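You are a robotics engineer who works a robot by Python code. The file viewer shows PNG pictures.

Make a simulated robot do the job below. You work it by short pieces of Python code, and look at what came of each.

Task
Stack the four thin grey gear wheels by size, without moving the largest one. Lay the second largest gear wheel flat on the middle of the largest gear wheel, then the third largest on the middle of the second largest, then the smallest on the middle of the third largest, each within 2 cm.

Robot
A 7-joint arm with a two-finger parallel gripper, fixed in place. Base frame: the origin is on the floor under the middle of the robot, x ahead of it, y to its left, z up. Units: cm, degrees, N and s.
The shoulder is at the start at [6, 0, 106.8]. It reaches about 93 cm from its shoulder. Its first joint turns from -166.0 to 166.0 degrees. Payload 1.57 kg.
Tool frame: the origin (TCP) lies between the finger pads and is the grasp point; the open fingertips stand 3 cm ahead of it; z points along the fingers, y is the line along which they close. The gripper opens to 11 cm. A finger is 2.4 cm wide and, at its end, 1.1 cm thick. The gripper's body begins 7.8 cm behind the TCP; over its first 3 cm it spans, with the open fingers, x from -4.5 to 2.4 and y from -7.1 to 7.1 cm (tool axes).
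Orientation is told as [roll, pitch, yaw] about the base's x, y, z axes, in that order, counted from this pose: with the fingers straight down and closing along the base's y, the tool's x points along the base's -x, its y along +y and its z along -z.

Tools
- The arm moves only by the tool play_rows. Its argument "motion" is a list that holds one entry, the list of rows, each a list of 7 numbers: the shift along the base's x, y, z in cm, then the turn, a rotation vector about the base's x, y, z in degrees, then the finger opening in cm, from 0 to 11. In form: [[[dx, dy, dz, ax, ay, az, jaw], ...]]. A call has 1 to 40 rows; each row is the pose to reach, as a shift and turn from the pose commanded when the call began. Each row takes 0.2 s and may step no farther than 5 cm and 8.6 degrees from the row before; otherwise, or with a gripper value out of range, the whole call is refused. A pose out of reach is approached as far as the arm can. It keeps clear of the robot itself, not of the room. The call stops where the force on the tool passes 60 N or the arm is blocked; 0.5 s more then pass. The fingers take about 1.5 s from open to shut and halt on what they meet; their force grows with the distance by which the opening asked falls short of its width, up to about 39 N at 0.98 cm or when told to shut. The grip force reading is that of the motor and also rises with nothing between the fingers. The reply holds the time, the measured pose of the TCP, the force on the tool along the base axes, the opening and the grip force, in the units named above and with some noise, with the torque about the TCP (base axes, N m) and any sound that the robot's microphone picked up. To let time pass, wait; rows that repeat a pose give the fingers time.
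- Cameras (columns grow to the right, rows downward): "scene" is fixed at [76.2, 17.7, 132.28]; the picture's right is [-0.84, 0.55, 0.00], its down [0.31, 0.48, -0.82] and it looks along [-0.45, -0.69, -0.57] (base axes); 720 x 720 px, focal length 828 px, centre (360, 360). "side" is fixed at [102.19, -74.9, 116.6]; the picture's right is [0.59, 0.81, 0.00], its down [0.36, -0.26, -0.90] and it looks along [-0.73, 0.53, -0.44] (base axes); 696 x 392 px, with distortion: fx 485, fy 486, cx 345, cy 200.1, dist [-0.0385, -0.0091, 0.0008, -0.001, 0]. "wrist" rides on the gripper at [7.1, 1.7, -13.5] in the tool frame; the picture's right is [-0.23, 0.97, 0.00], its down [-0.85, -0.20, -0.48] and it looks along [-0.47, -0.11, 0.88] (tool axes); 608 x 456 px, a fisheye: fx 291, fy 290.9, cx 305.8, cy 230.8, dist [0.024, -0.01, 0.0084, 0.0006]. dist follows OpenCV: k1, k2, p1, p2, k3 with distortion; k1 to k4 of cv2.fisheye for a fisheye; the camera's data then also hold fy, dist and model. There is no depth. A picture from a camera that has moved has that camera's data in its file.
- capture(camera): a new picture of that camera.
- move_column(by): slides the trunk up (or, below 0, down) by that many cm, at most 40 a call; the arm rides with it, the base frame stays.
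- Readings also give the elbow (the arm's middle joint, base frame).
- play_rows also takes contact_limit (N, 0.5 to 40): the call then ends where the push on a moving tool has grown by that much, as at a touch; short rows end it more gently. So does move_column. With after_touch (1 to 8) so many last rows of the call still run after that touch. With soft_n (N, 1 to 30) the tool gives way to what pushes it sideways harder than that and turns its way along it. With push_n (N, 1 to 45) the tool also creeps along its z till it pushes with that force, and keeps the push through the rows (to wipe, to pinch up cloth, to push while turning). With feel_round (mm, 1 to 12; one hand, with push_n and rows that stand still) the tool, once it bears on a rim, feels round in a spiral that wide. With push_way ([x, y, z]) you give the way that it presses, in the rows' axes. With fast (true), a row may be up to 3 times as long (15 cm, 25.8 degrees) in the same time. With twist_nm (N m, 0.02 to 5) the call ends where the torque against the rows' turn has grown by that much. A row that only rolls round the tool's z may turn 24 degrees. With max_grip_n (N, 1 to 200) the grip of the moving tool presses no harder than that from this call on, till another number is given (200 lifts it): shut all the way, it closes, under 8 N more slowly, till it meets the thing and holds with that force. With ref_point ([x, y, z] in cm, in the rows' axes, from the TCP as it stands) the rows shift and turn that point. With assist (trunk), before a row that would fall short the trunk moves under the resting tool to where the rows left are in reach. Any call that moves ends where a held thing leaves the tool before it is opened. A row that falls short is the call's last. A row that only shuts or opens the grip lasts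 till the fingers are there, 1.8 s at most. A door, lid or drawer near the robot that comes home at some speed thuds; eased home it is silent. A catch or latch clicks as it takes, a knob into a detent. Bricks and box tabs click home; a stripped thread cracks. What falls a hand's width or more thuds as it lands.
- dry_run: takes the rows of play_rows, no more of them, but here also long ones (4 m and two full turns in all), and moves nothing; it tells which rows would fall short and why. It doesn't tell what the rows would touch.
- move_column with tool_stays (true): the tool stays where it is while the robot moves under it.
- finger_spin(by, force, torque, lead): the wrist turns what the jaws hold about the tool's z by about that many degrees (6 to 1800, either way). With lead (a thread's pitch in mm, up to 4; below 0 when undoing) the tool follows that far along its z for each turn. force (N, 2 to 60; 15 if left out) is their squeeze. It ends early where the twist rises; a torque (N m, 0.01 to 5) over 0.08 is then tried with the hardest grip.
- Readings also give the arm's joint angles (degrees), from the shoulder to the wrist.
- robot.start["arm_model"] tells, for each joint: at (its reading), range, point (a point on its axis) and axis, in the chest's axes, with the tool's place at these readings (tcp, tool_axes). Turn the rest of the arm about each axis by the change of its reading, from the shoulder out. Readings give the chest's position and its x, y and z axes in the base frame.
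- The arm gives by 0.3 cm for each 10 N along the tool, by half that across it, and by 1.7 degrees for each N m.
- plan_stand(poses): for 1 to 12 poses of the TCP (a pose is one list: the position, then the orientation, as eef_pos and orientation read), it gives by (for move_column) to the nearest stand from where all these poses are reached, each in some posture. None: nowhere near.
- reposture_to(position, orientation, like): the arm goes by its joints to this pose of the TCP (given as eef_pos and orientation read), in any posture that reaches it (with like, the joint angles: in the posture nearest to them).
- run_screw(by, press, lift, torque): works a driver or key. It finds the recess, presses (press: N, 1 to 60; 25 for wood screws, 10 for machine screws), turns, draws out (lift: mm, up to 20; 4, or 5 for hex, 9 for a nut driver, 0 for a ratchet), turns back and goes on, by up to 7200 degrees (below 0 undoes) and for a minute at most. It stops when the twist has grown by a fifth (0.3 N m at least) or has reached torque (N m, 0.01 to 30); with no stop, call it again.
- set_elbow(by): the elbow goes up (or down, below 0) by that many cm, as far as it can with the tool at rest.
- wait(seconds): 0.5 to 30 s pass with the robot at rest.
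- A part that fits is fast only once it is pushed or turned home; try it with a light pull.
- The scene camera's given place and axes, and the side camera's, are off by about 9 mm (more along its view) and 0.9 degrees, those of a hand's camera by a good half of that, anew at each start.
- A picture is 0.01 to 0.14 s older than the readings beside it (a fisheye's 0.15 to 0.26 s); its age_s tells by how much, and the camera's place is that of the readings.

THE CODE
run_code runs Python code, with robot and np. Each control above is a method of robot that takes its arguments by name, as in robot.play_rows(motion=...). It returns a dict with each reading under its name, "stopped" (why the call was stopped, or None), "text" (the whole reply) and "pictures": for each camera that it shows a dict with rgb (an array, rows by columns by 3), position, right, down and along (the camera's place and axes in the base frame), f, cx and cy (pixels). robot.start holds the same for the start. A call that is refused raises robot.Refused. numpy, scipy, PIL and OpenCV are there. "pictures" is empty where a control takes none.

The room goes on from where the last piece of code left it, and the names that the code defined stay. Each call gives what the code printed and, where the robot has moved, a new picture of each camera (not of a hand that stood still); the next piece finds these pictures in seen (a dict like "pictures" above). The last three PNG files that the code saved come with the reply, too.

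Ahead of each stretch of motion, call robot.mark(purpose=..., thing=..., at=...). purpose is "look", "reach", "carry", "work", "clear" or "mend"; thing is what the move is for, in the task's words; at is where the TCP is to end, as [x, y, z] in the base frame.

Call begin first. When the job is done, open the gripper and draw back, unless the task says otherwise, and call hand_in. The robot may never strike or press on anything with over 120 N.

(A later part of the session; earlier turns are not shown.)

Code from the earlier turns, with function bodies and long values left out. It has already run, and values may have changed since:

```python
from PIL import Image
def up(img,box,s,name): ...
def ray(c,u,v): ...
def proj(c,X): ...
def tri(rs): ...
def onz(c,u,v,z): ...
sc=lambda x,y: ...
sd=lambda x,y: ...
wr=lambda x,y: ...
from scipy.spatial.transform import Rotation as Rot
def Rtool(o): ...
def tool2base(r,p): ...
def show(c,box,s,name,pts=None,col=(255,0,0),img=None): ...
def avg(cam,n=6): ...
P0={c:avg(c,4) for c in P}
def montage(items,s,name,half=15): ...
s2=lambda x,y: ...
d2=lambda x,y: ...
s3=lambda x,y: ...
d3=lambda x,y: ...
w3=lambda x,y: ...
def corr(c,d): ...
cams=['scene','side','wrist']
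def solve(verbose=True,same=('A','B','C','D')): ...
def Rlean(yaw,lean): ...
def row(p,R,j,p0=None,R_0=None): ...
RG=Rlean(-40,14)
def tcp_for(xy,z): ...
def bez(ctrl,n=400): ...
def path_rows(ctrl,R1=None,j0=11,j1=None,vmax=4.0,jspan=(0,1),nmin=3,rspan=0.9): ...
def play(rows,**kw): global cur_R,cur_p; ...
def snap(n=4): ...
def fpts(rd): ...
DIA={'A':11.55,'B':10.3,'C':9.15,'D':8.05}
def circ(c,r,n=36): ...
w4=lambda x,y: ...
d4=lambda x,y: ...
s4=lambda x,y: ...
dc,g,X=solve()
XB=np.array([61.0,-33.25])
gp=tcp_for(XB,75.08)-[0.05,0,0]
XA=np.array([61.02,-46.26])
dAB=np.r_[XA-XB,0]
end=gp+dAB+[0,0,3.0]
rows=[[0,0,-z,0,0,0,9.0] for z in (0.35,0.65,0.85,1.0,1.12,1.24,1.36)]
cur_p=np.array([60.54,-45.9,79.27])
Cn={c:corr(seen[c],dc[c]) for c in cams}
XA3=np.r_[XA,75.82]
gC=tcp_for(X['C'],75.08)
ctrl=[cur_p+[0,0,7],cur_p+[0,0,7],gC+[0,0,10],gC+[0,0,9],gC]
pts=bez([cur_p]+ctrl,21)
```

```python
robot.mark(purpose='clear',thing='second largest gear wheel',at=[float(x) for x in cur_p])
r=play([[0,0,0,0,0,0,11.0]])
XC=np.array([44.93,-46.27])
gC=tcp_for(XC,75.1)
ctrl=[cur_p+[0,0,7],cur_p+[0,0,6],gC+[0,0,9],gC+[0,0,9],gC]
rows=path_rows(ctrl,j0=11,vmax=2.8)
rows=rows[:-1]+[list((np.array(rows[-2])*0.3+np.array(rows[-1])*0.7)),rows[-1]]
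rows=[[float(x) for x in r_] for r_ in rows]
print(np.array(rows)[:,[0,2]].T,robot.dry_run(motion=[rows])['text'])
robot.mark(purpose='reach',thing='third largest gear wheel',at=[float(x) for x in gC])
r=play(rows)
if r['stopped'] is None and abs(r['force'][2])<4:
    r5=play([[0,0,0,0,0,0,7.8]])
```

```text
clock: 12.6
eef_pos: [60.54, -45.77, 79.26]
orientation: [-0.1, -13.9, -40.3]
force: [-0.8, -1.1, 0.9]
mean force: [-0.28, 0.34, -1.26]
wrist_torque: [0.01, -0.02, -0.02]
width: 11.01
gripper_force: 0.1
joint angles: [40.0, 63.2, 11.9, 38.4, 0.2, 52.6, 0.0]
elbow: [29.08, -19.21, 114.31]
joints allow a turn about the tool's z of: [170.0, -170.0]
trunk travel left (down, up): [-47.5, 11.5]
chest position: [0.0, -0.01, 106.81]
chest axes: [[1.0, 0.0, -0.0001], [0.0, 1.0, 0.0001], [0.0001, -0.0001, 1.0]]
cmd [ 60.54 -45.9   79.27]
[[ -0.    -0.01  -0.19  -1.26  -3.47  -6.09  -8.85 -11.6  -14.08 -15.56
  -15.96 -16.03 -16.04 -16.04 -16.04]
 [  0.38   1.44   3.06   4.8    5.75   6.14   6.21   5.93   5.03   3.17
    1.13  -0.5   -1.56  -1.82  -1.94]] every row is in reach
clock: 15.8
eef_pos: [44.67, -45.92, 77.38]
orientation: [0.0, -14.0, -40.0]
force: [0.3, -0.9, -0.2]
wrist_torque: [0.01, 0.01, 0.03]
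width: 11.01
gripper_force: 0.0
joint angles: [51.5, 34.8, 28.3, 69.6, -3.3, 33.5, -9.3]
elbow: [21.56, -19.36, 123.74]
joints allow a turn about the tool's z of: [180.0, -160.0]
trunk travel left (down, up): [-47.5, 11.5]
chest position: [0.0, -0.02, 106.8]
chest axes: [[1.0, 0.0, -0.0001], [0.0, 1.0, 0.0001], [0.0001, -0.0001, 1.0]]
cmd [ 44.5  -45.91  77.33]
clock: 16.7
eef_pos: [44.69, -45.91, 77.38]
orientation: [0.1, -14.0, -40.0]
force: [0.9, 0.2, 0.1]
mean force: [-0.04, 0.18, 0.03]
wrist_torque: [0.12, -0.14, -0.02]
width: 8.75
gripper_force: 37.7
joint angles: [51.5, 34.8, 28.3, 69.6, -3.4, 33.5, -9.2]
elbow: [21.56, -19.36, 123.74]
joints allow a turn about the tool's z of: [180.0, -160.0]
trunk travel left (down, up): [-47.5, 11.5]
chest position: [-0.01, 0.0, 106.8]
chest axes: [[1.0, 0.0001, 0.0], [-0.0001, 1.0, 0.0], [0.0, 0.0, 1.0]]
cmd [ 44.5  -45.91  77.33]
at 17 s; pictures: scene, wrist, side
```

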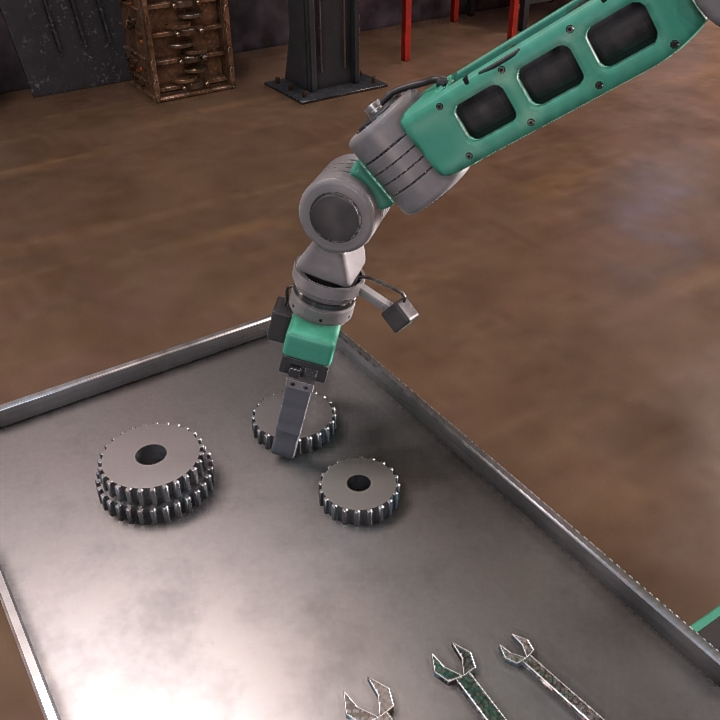

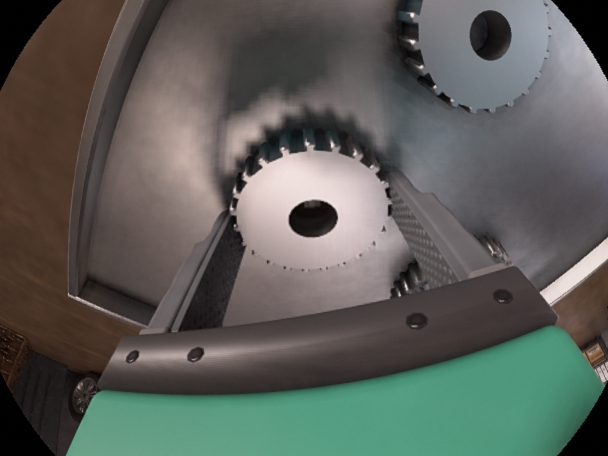

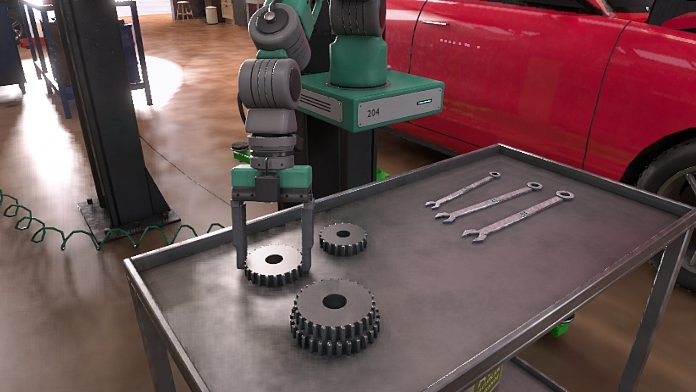

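```python
Cn={c:corr(seen[c],dc[c]) for c in cams}
print('C in hand',onz(Cn['wrist'],313.5,218.5,75.81),'D',onz(Cn['wrist'],490.5,35.5,75.81),'B',onz(Cn['side'],335,301.3,77.8),onz(Cn['scene'],151,454,77.8))
place=np.array(r5['eef_pos'])+np.r_[np.array([61.0,-46.3])-XC,4.0]
end=place+[0,0,0.8]
ctrl=[cur_p+[0,0,7],cur_p+[1,0,9],end+[0,0,4.5],end]
pts=bez([cur_p]+ctrl,15)-cur_p; print(pts[:,[0,2]].T)
rows=path_rows(ctrl,j0=7.8,vmax=2.8)
dr=robot.dry_run(motion=[rows])['text']; print(len(rows),dr)
assert 'every row' in dr
robot.mark(purpose='carry',thing='third largest gear wheel',at=[float(x) for x in place])
r=play(rows)
if r['stopped'] is None and r['width']>8.5:
    p_before=cur_p.copy()
    r6=play([[0,0,-z,0,0,0,7.8] for z in (0.3,0.55,0.72,0.85,0.97,1.09,1.2)],contact_limit=4)
    if r6['stopped']: cur_p=np.r_[p_before[:2],r6['eef_pos'][2]]
```

```text
C in hand [ 44.8  -46.36  75.81] D [ 44.9  -33.34  75.81] B [ 60.98 -46.23  77.8 ] [ 61.01 -46.41  77.8 ]
[[ 0.    0.05  0.26  0.71  1.44  2.48  3.83  5.46  7.29  9.26 11.25 13.12
  14.71 15.83 16.26]
 [ 0.    1.85  3.42  4.74  5.82  6.68  7.32  7.77  8.01  8.04  7.87  7.48
   6.86  5.99  4.85]]
13 every row is in reach
clock: 19.3
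eef_pos: [57.35, -45.79, 84.92]
orientation: [-0.1, -13.7, -40.3]
force: [0.2, -0.7, -0.3]
wrist_torque: [-0.02, 0.04, 0.03]
width: 7.8
gripper_force: 0.1
joint angles: [42.0, 49.6, 15.8, 48.3, -0.7, 52.7, -1.2]
elbow: [26.81, -18.86, 119.99]
joints allow a turn about the tool's z of: [170.0, -170.0]
trunk travel left (down, up): [-47.5, 11.5]
chest position: [0.11, 0.01, 106.79]
chest axes: [[1.0, -0.0001, -0.0007], [0.0001, 1.0, 0.0002], [0.0007, -0.0002, 1.0]]
stopped in row 11: the held thing left the tool; the commanded pose is now the measured one
cmd [ 57.35 -45.79  84.92]
at 19 s; pictures: scene, wrist, side
```

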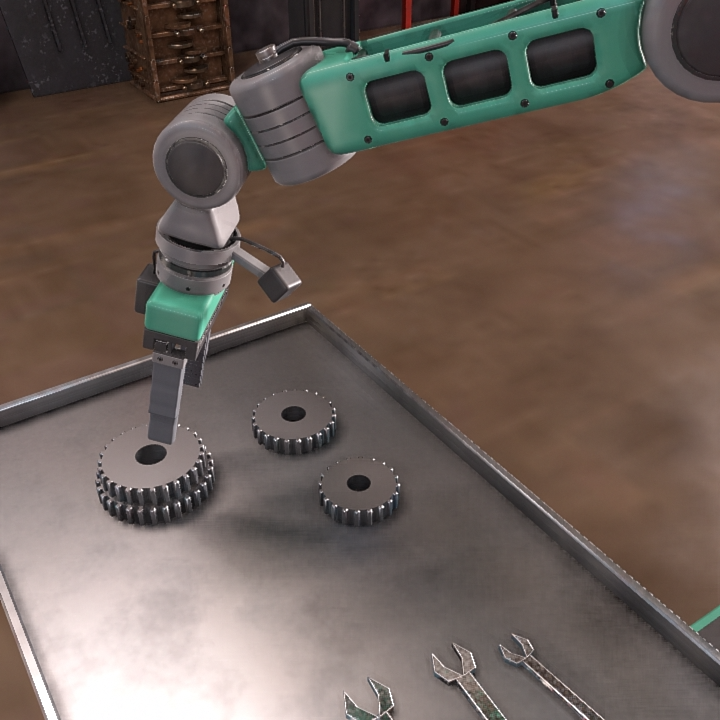

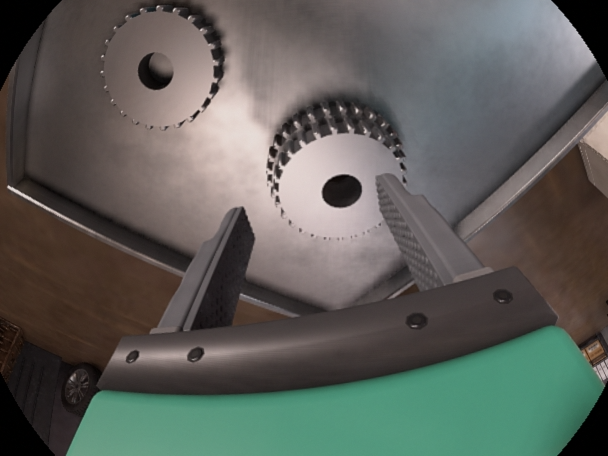

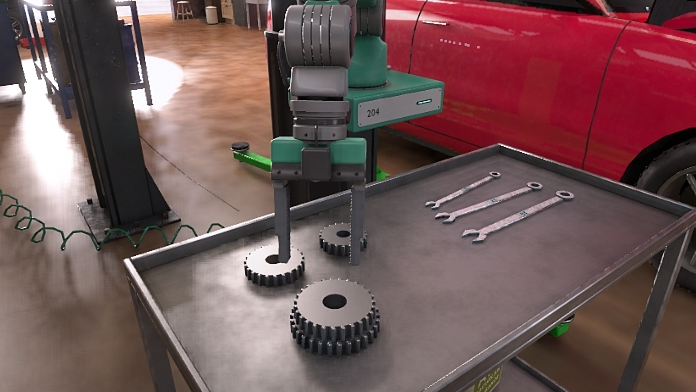

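```python
Pg={c:dict(Cn[c]) for c in cams}   # at the failed grip
P2,_=snap()
r7=r
def side_by(items,box,s,name):
    ims=[Image.fromarray(c['rgb']).crop(box).resize(((box[2]-box[0])*s,(box[3]-box[1])*s),Image.BICUBIC) for c in items]
    M=Image.new('RGB',(sum(i.width for i in ims),ims[0].height)); x=0
    for i in ims: M.paste(i,(x,0)); x+=i.width
    M.save(name)
side_by([P0['scene'],Pg['scene'],P2['scene']],(245,380,345,470),6,'a.png')
side_by([P0['side'],Pg['side'],P2['side']],(230,230,320,295),7,'b.png')
show(Pg['wrist'],(200,100,430,290),6,'c.png')
```

```text
at 19 s; pictures: a.png, b.png, c.png
```

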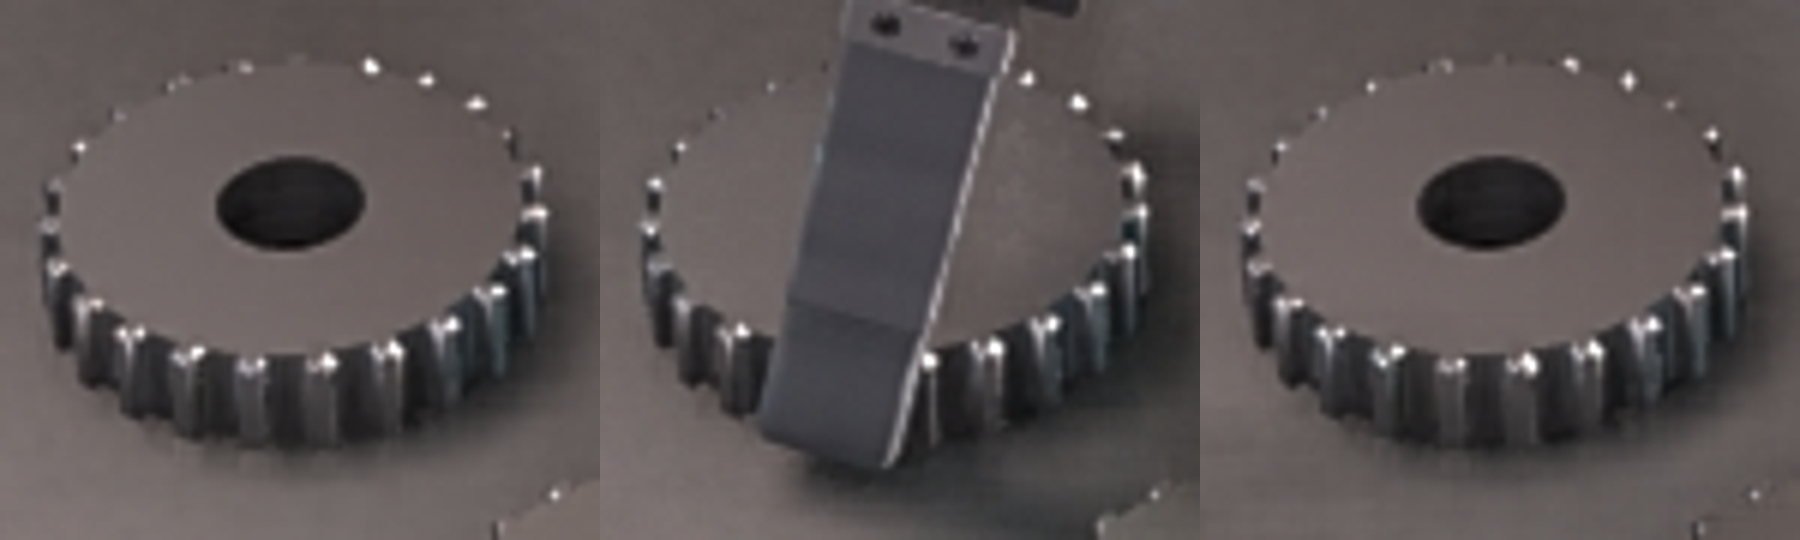

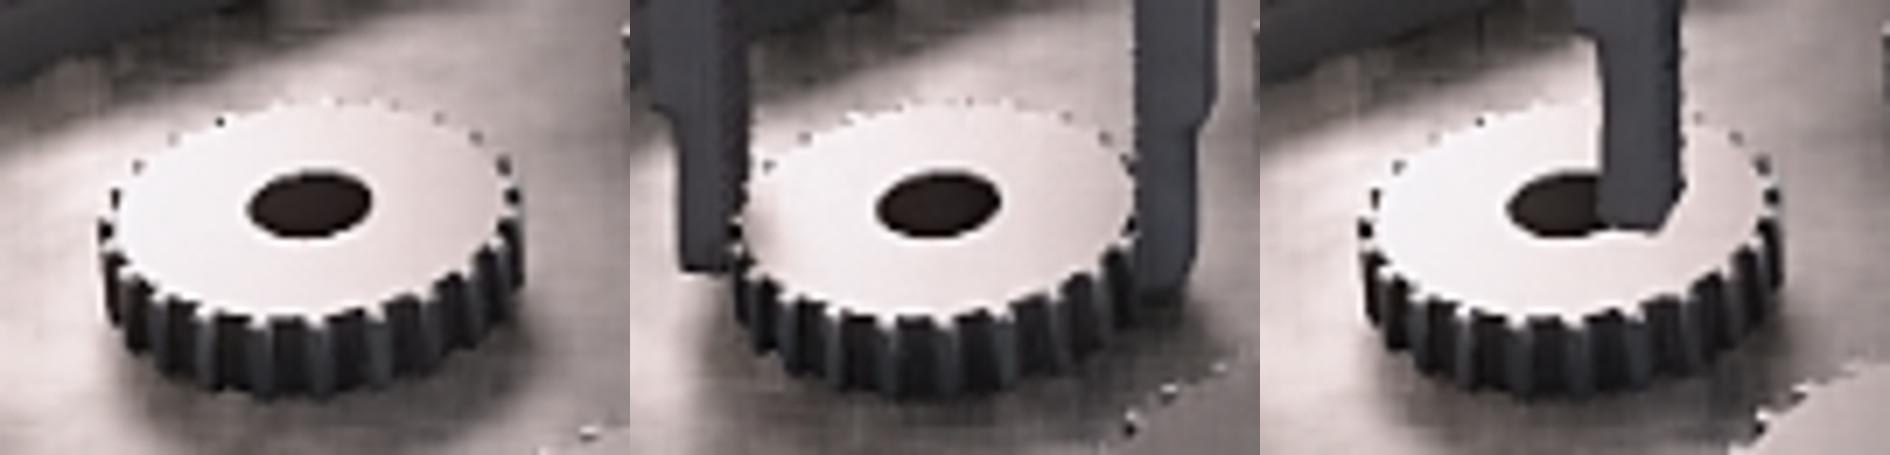

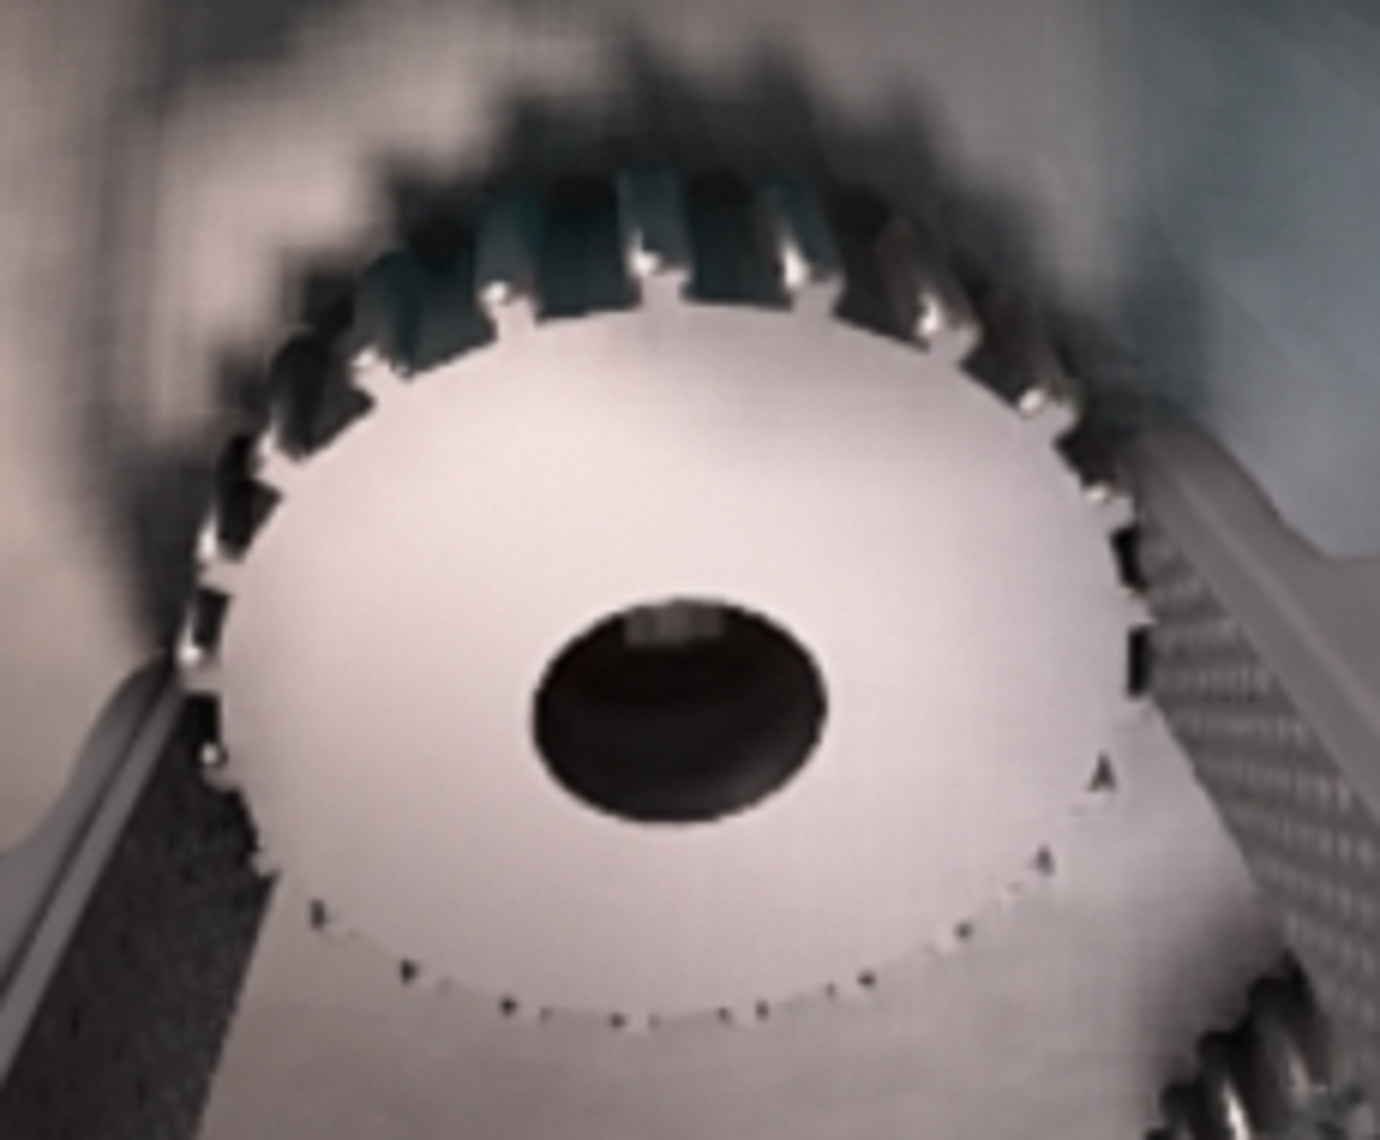

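```python
cur_R=Rot.from_euler('xyz',r7['orientation'],degrees=True)
gC=tcp_for(np.array([44.86,-46.24]),74.95)
ctrl=[gC+[1,0,8.5],gC+[0,0,8],gC+[0,0,1.0]]
rows=path_rows(ctrl,RG,j0=9.0,j1=11,jspan=(0,0.3),vmax=2.8)
print(np.array(rows)[:,[0,2,6]].T,robot.dry_run(motion=[rows])['text'])
robot.mark(purpose='mend',thing='third largest gear wheel',at=[float(x) for x in gC])
r=play(rows)
if r['stopped'] is None:
    r=play([[0,0,-z,0,0,0,11] for z in (0.45,0.8,1.0)],contact_limit=5)
    if r['stopped'] is None:
        r8=play([[0,0,0,0,0,0,0.0]])
        Pg2,_=snap(1)
        r9=play([[0,0,z,0,0,0,0.0] for z in (0.2,0.55,1.0,1.5,1.9)],contact_limit=15)
```

```text
[[ -0.5   -1.87  -3.88  -6.32  -8.98 -11.45 -12.64 -12.88 -12.91 -12.92]
 [  0.03   0.11   0.21   0.26   0.1   -0.79  -2.87  -4.87  -6.23  -6.74]
 [  9.67  10.33  11.    11.    11.    11.    11.    11.    11.    11.  ]] every row is in reach
clock: 21.6
eef_pos: [44.4, -45.97, 78.18]
orientation: [0.0, -13.9, -40.1]
force: [-0.3, 0.8, -0.1]
wrist_torque: [-0.01, 0.04, 0.0]
width: 10.98
gripper_force: 0.1
joint angles: [51.6, 33.5, 28.5, 70.0, -3.3, 34.3, -9.3]
elbow: [21.04, -18.99, 123.85]
joints allow a turn about the tool's z of: [180.0, -160.0]
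trunk travel left (down, up): [-47.5, 11.5]
chest position: [0.06, 0.02, 106.79]
chest axes: [[1.0, 0.0, -0.0001], [0.0, 1.0, 0.0001], [0.0001, -0.0001, 1.0]]
cmd [ 44.43 -45.88  78.18]
clock: 22.6
eef_pos: [44.5, -45.71, 77.22]
orientation: [0.0, -13.9, -40.1]
force: [0.3, -0.5, 0.4]
wrist_torque: [-0.02, 0.04, -0.02]
width: 10.98
gripper_force: 0.0
joint angles: [51.5, 34.5, 28.8, 69.6, -3.2, 33.3, -9.3]
elbow: [21.56, -19.15, 123.57]
joints allow a turn about the tool's z of: [180.0, -160.0]
trunk travel left (down, up): [-47.5, 11.5]
chest position: [0.06, 0.02, 106.79]
chest axes: [[1.0, 0.0, -0.0001], [0.0, 1.0, 0.0001], [0.0001, -0.0001, 1.0]]
cmd [ 44.43 -45.88  77.18]
clock: 23.9
eef_pos: [44.5, -45.7, 77.21]
orientation: [-0.1, -13.9, -39.8]
force: [0.6, 1.3, 1.0]
mean force: [-0.17, 0.04, 0.45]
wrist_torque: [0.11, -0.17, 0.06]
width: 8.75
gripper_force: 38.6
joint angles: [51.6, 34.6, 28.8, 69.6, -3.4, 33.3, -9.6]
elbow: [21.34, -18.94, 123.41]
joints allow a turn about the tool's z of: [180.0, -160.0]
trunk travel left (down, up): [-47.5, 11.5]
chest position: [0.0, -0.16, 106.81]
chest axes: [[1.0, 0.0, 0.0], [0.0, 1.0, 0.0001], [0.0, -0.0001, 1.0]]
cmd [ 44.43 -45.88  77.18]
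clock: 25.4
eef_pos: [44.56, -45.92, 79.25]
orientation: [-0.1, -13.8, -39.8]
force: [0.0, 0.3, -5.1]
wrist_torque: [0.06, 0.01, 0.01]
width: 8.75
gripper_force: 38.8
joint angles: [51.5, 32.6, 28.1, 70.4, -3.4, 35.3, -9.4]
elbow: [20.98, -18.69, 124.16]
joints allow a turn about the tool's z of: [180.0, -160.0]
trunk travel left (down, up): [-47.5, 11.5]
chest position: [0.02, -0.18, 106.81]
chest axes: [[1.0, 0.0, -0.0002], [0.0, 1.0, 0.0003], [0.0002, -0.0003, 1.0]]
cmd [ 44.43 -45.88  79.08]
at 25 s; pictures: scene, wrist, side
```

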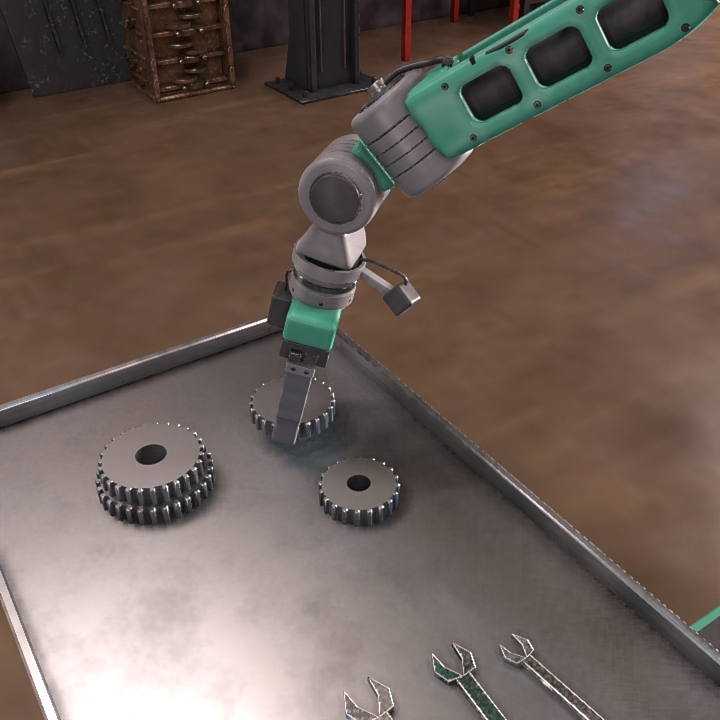

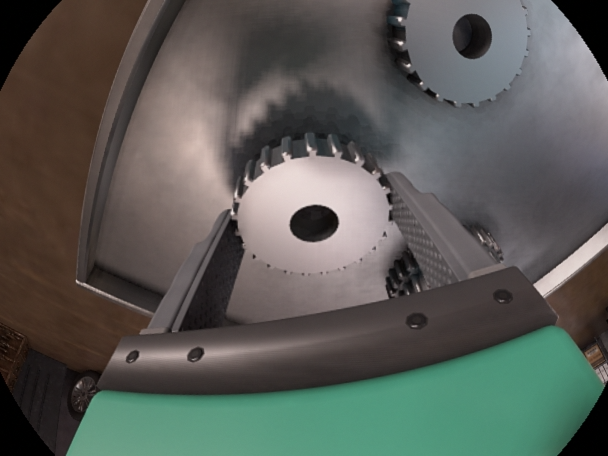

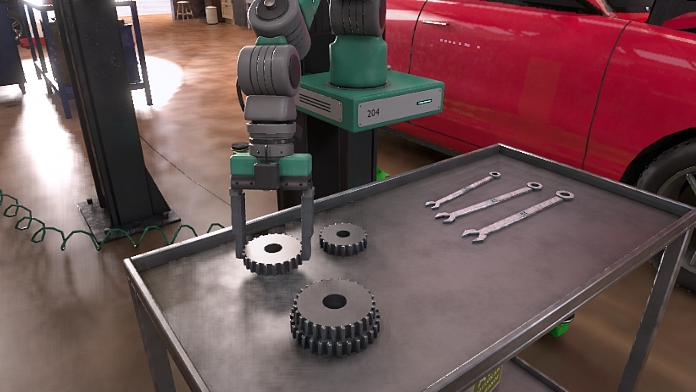

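```python
place=np.array([60.52,-45.92,81.18])
end=place+[0,0,0.8]
ctrl=[cur_p+[0,0,4],cur_p+[2,0,6],end+[-1,0,3.2],end]
pts=bez([cur_p]+ctrl,15)-[44.43,-45.88,77.18]; print(pts[:,[0,2]].T)
rows=path_rows(ctrl,j0=0.0,vmax=2.3)
dr=robot.dry_run(motion=[rows])['text']; print(len(rows),dr)
assert 'every row' in dr
robot.mark(purpose='carry',thing='third largest gear wheel',at=[float(x) for x in place])
r=play(rows)
if r['stopped'] is None and r['width']>8.5:
    p_before=cur_p.copy()
    r6=play([[0,0,-z,0,0,0,0.0] for z in (0.3,0.55,0.72,0.85,0.97,1.09,1.2)],contact_limit=4)
    if r6['stopped']: cur_p=np.r_[p_before[:2],r6['eef_pos'][2]]
```

```text
[[ 0.    0.08  0.34  0.84  1.62  2.67  3.98  5.53  7.26  9.11 10.97 12.75
  14.3  15.47 16.09]
 [ 1.9   2.98  3.94  4.78  5.49  6.08  6.54  6.86  7.04  7.08  6.96  6.69
   6.24  5.62  4.8 ]]
13 every row is in reach
clock: 28.3
eef_pos: [60.31, -46.12, 82.08]
orientation: [-0.1, -14.0, -39.9]
force: [-1.6, -0.1, -5.0]
wrist_torque: [0.0, 0.01, 0.02]
width: 8.75
gripper_force: 38.8
joint angles: [40.3, 59.8, 12.3, 39.6, -0.3, 54.2, -0.2]
elbow: [28.63, -19.24, 116.02]
joints allow a turn about the tool's z of: [170.0, -170.0]
trunk travel left (down, up): [-47.5, 11.5]
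chest position: [0.03, -0.18, 106.81]
chest axes: [[1.0, 0.0, -0.0003], [0.0, 1.0, 0.0003], [0.0003, -0.0003, 1.0]]
cmd [ 60.52 -45.92  81.98]
clock: 30.1
eef_pos: [60.46, -45.98, 81.33]
orientation: [-0.1, -13.9, -39.9]
force: [1.2, -0.3, -3.5]
wrist_torque: [0.07, 0.03, 0.01]
width: 8.75
gripper_force: 39.2
joint angles: [40.2, 60.8, 12.3, 39.2, -0.2, 53.8, -0.2]
elbow: [28.78, -19.26, 115.54]
joints allow a turn about the tool's z of: [170.0, -170.0]
trunk travel left (down, up): [-47.5, 11.5]
chest position: [0.03, -0.17, 106.81]
chest axes: [[1.0, 0.0, -0.0003], [0.0, 1.0, 0.0002], [0.0003, -0.0002, 1.0]]
stopped in row 7: the force on the tool changed by as much as was asked; the commanded pose now lies on the row's line, as far along as the tool got
cmd [ 60.46 -45.98  81.33]
at 30 s; pictures: scene, wrist, side
```

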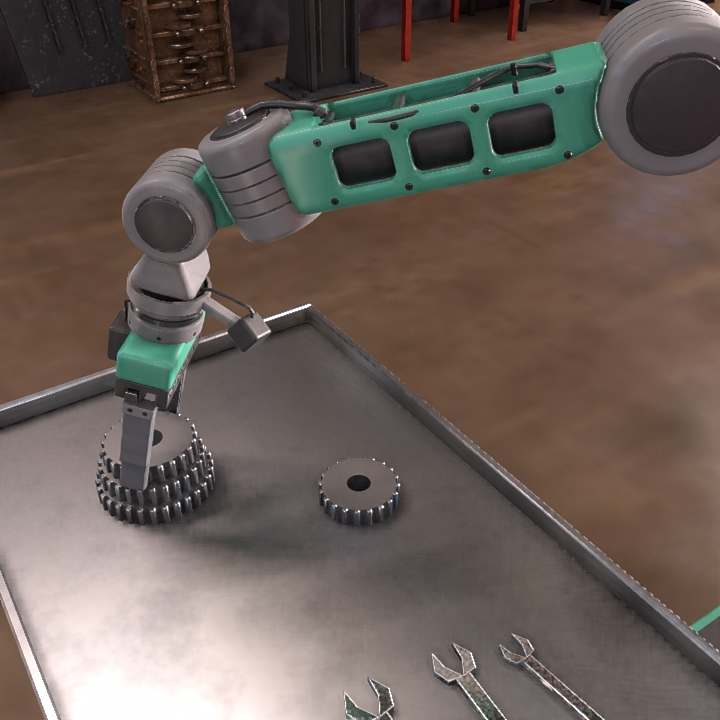

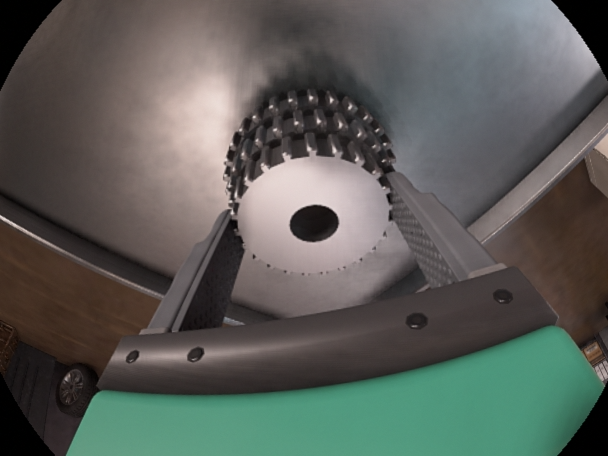

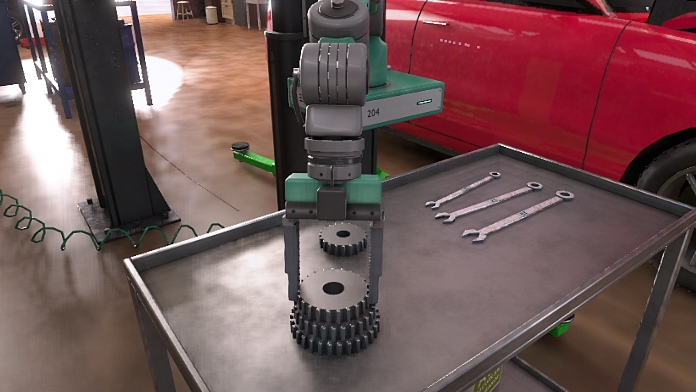

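```python
cur_p[2]=81.25
robot.mark(purpose='clear',thing='third largest gear wheel',at=[float(x) for x in cur_p])
r=play([[0,0,0,0,0,0,10.3]])
XD=np.array([44.97,-33.24])
gD=tcp_for(XD,74.97)
ctrl=[cur_p+[0,0,6],cur_p+[0,0,4],gD+[0,0,10],gD+[0,0,8],gD]
rows=path_rows(ctrl,j0=10.3,vmax=2.8)
rows=rows[:-1]+[list((np.array(rows[-2])*0.3+np.array(rows[-1])*0.7)),rows[-1]]
rows=[[float(x) for x in r_] for r_ in rows]
dr=robot.dry_run(motion=[rows])['text']; print(np.array(rows)[:,:3].T,dr)
assert 'every row' in dr and r['width']>10
robot.mark(purpose='reach',thing='smallest gear wheel',at=[float(x) for x in gD])
r=play(rows)
if r['stopped'] is None and abs(r['force'][2])<4:
    r10=play([[0,0,0,0,0,0,0.0]])
```

```text
clock: 30.9
eef_pos: [60.48, -46.0, 81.34]
orientation: [-0.1, -14.0, -39.9]
force: [-0.3, 0.0, 0.2]
mean force: [0.05, 0.31, -1.18]
wrist_torque: [-0.01, 0.0, -0.03]
width: 10.29
gripper_force: 0.2
joint angles: [40.2, 60.9, 12.2, 39.0, -0.2, 53.9, -0.2]
elbow: [28.78, -19.26, 115.54]
joints allow a turn about the tool's z of: [170.0, -170.0]
trunk travel left (down, up): [-47.5, 11.5]
chest position: [0.0, -0.16, 106.82]
chest axes: [[1.0, 0.0, 0.0], [0.0, 1.0, 0.0001], [0.0, -0.0001, 1.0]]
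cmd [ 60.52 -45.92  81.25]
[[ -0.    -0.02  -0.23  -1.29  -2.95  -4.84  -6.88  -8.98 -11.06 -13.03
  -14.68 -15.62 -15.92 -15.97 -15.98 -15.98 -15.98]
 [  0.     0.01   0.19   1.05   2.4    3.95   5.61   7.33   9.03  10.63
   11.98  12.75  12.99  13.03  13.04  13.04  13.04]
 [  0.33   1.25   2.65   3.84   4.35   4.56   4.59   4.45   4.11   3.45
    2.25   0.45  -1.37  -2.8   -3.72  -3.95  -4.05]] every row is in reach
clock: 34.5
eef_pos: [44.51, -33.05, 77.25]
orientation: [-0.1, -13.9, -39.9]
force: [-0.5, -0.1, 0.3]
wrist_torque: [-0.01, 0.03, 0.01]
width: 10.29
gripper_force: 0.1
joint angles: [40.8, 17.2, 36.4, 89.0, -0.3, 23.5, -0.8]
elbow: [20.71, -12.59, 127.85]
joints allow a turn about the tool's z of: [170.0, -170.0]
trunk travel left (down, up): [-47.5, 11.5]
chest position: [0.01, -0.16, 106.81]
chest axes: [[1.0, 0.0, -0.0001], [0.0, 1.0, 0.0001], [0.0001, -0.0001, 1.0]]
cmd [ 44.54 -32.88  77.2 ]
clock: 35.9
eef_pos: [44.49, -33.02, 77.25]
orientation: [0.0, -13.9, -39.8]
force: [0.8, -0.5, -0.4]
mean force: [0.04, 0.15, 0.08]
wrist_torque: [0.1, 0.01, 0.0]
width: 7.62
gripper_force: 39.0
joint angles: [40.7, 17.1, 36.4, 89.0, -0.3, 23.4, -0.8]
elbow: [20.86, -12.54, 127.9]
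joints allow a turn about the tool's z of: [170.0, -170.0]
trunk travel left (down, up): [-47.5, 11.5]
chest position: [0.0, -0.15, 106.81]
chest axes: [[1.0, 0.0, 0.0], [0.0, 1.0, 0.0], [0.0, 0.0, 1.0]]
cmd [ 44.54 -32.88  77.2 ]
at 36 s; pictures: scene, wrist, side
```

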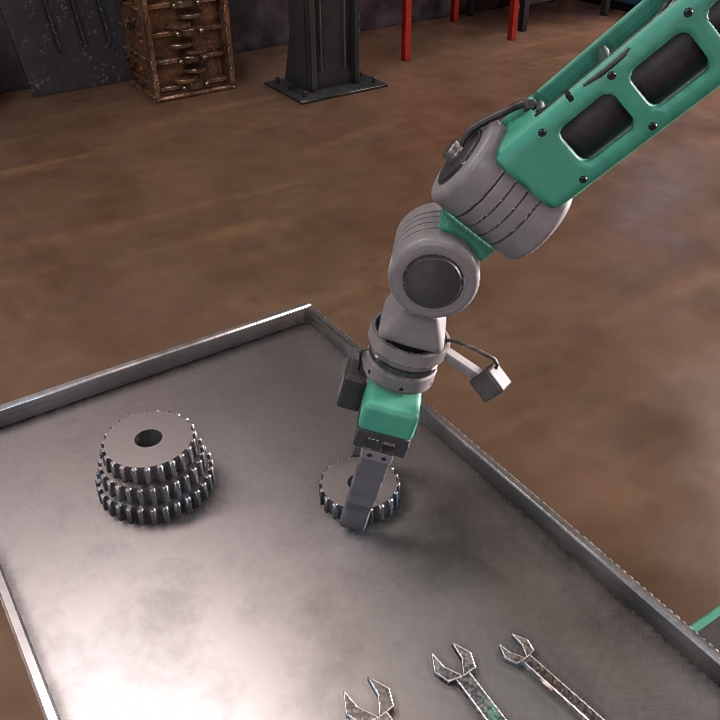

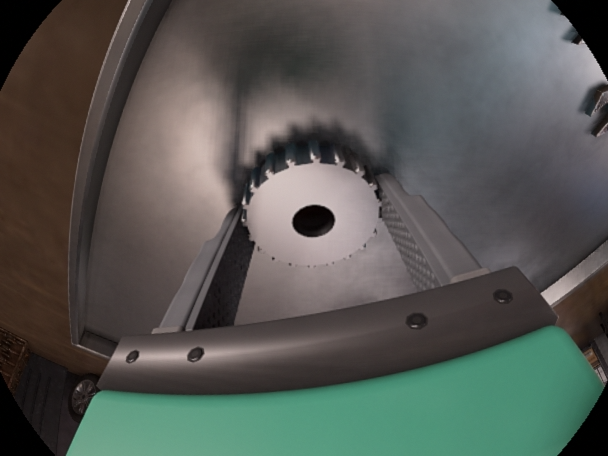

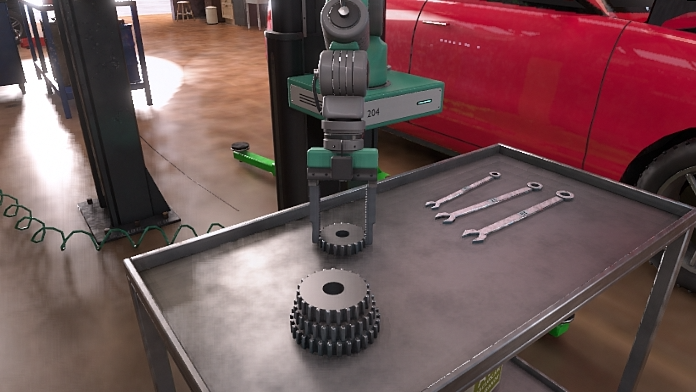

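```python
place=np.array([60.6,-45.85,83.25])
end=place+[0,0,0.8]
ctrl=[cur_p+[0,0,8],cur_p+[2,-1.6,10.5],end+[-1,0.8,3.2],end]
pts=bez([cur_p]+ctrl,15)-cur_p; print(np.hypot(pts[:,0],pts[:,1]),pts[:,2])
rows=path_rows(ctrl,j0=0.0,vmax=2.3)
dr=robot.dry_run(motion=[rows])['text']; print(len(rows),dr,np.array(rows)[:5,2])
assert 'every row' in dr
robot.mark(purpose='carry',thing='smallest gear wheel',at=[float(x) for x in place])
r=play(rows)
if r['stopped'] is None and r['width']>7.4:
    p_before=cur_p.copy()
    r11=play([[0,0,-z,0,0,0,0.0] for z in (0.3,0.55,0.72,0.85,0.97,1.09,1.2)],contact_limit=4)
    if r11['stopped']: cur_p=np.r_[p_before[:2],r11['eef_pos'][2]]
```

```text
[ 0.    0.09  0.43  1.08  2.07  3.41  5.1   7.09  9.31 11.68 14.08 16.35
 18.34 19.84 20.64] [0.   2.12 3.93 5.44 6.67 7.65 8.38 8.88 9.16 9.24 9.12 8.82 8.34 7.68
 6.85]
18 every row is in reach [0.24 0.92 1.99 3.38 4.97]
clock: 40.0
eef_pos: [60.68, -46.04, 83.97]
orientation: [0.0, -13.8, -39.8]
force: [0.2, 0.4, -4.8]
wrist_torque: [0.01, 0.01, -0.01]
width: 7.62
gripper_force: 38.9
joint angles: [40.2, 59.2, 11.6, 38.7, -0.2, 56.6, -0.2]
elbow: [28.53, -18.92, 116.7]
joints allow a turn about the tool's z of: [170.0, -170.0]
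trunk travel left (down, up): [-47.5, 11.5]
chest position: [0.03, -0.18, 106.81]
chest axes: [[1.0, 0.0, -0.0003], [0.0, 1.0, 0.0002], [0.0003, -0.0002, 1.0]]
cmd [ 60.6  -45.85  84.05]
clock: 41.7
eef_pos: [60.75, -46.06, 83.31]
orientation: [0.0, -13.8, -39.8]
force: [0.0, 0.9, -4.4]
wrist_torque: [0.0, -0.03, 0.0]
width: 7.62
gripper_force: 38.6
joint angles: [40.1, 59.5, 11.9, 38.7, -0.1, 55.9, -0.1]
elbow: [28.53, -18.99, 116.13]
joints allow a turn about the tool's z of: [170.0, -170.0]
trunk travel left (down, up): [-47.5, 11.5]
chest position: [0.03, -0.18, 106.81]
chest axes: [[1.0, 0.0, -0.0003], [0.0, 1.0, 0.0003], [0.0003, -0.0003, 1.0]]
stopped in row 6: the force on the tool changed by as much as was asked; the commanded pose now lies on the row's line, as far along as the tool got
cmd [ 60.75 -46.06  83.31]
at 42 s; pictures: scene, wrist, side
```

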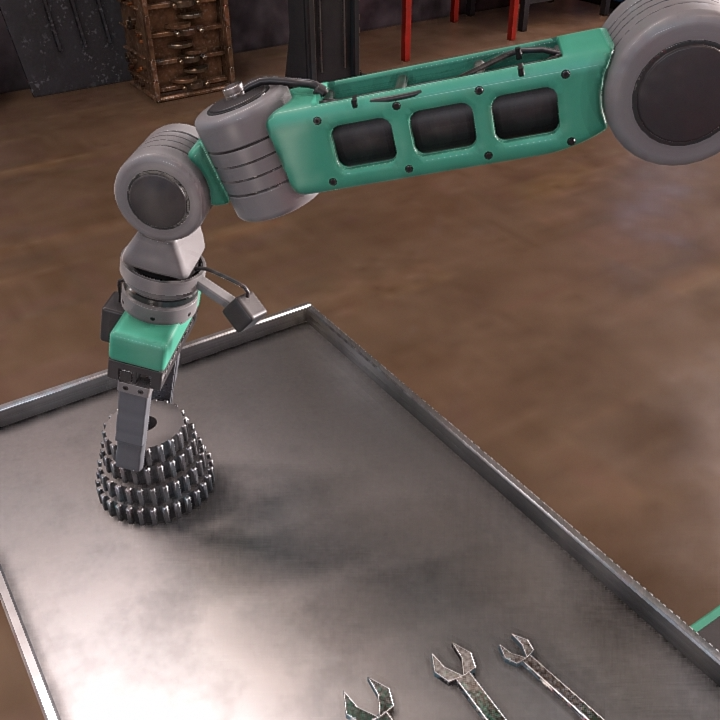

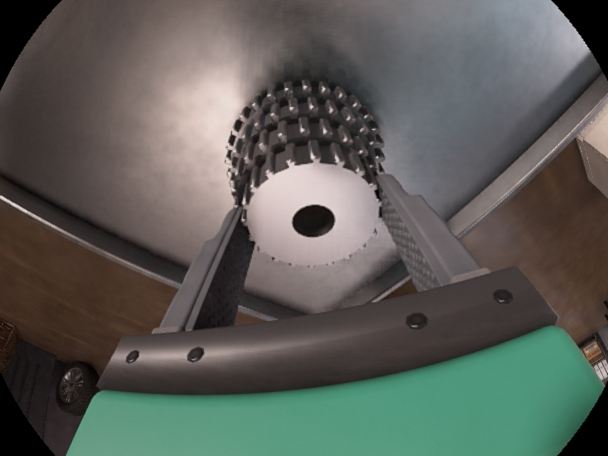

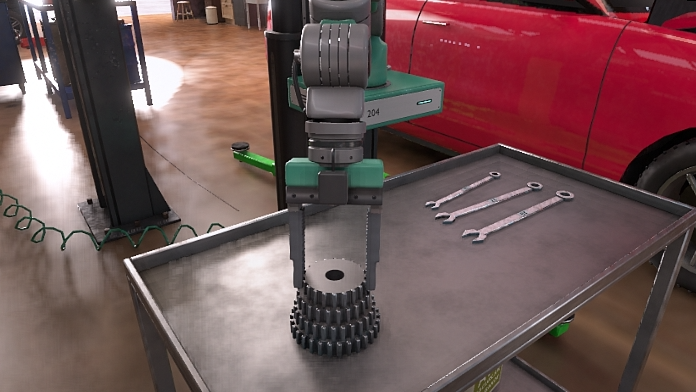

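```python
away=cur_p+np.array([-7,6,13])
robot.mark(purpose='clear',thing='smallest gear wheel',at=[float(x) for x in away])
r=play([[0,0,0,0,0,0,9.6]])
assert r['width']>9.3
rows=path_rows([cur_p+[0,0,5],cur_p+[-1,0.8,8],away],j0=9.6,j1=11,jspan=(0,0.5),vmax=3.0)
dr=robot.dry_run(motion=[rows])['text']; print(dr); assert 'every row' in dr
r=play(rows)
P3,_=snap(3); C3={c:corr(P3[c],dc[c]) for c in cams}
pts=np.vstack([circ(np.r_[XA,75.82+2*i],DIA[k]/2,48) for i,k in enumerate('ABCD')]+[np.r_[XA,81.82]])
show(P3['scene'],(85,385,225,535),7,'a.png',proj(C3['scene'],pts))
show(P3['side'],(280,245,390,365),8,'b.png',proj(C3['side'],pts))
side_by([P0['side'],P3['side']],(280,245,390,365),7,'c.png')
```

```text
clock: 42.7
eef_pos: [60.61, -45.95, 83.37]
orientation: [0.0, -13.8, -39.8]
force: [0.4, 0.3, 0.1]
mean force: [0.0, -0.11, -1.43]
wrist_torque: [0.0, 0.01, -0.01]
width: 9.61
gripper_force: 0.0
joint angles: [40.1, 59.4, 12.0, 38.9, -0.2, 55.8, -0.1]
elbow: [28.59, -19.01, 116.06]
joints allow a turn about the tool's z of: [170.0, -170.0]
trunk travel left (down, up): [-47.5, 11.5]
chest position: [0.0, -0.16, 106.81]
chest axes: [[1.0, 0.0, 0.0], [0.0, 1.0, 0.0], [0.0, 0.0, 1.0]]
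cmd [ 60.6  -45.85  83.31]
every row is in reach
clock: 44.9
eef_pos: [53.62, -39.62, 96.26]
orientation: [0.0, -14.1, -39.8]
force: [0.4, -0.1, 0.8]
wrist_torque: [0.01, -0.03, -0.05]
width: 10.81
gripper_force: 0.0
joint angles: [39.8, 25.0, 19.7, 66.1, -0.1, 55.1, 0.0]
elbow: [21.6, -12.99, 129.36]
joints allow a turn about the tool's z of: [170.0, -170.0]
trunk travel left (down, up): [-47.5, 11.5]
chest position: [-0.01, -0.14, 106.81]
chest axes: [[1.0, 0.0, 0.0001], [0.0, 1.0, -0.0001], [-0.0001, 0.0001, 1.0]]
cmd [ 53.6  -39.85  96.31]
at 45 s; pictures: scene, wrist, side, a.png, b.png, c.png
```

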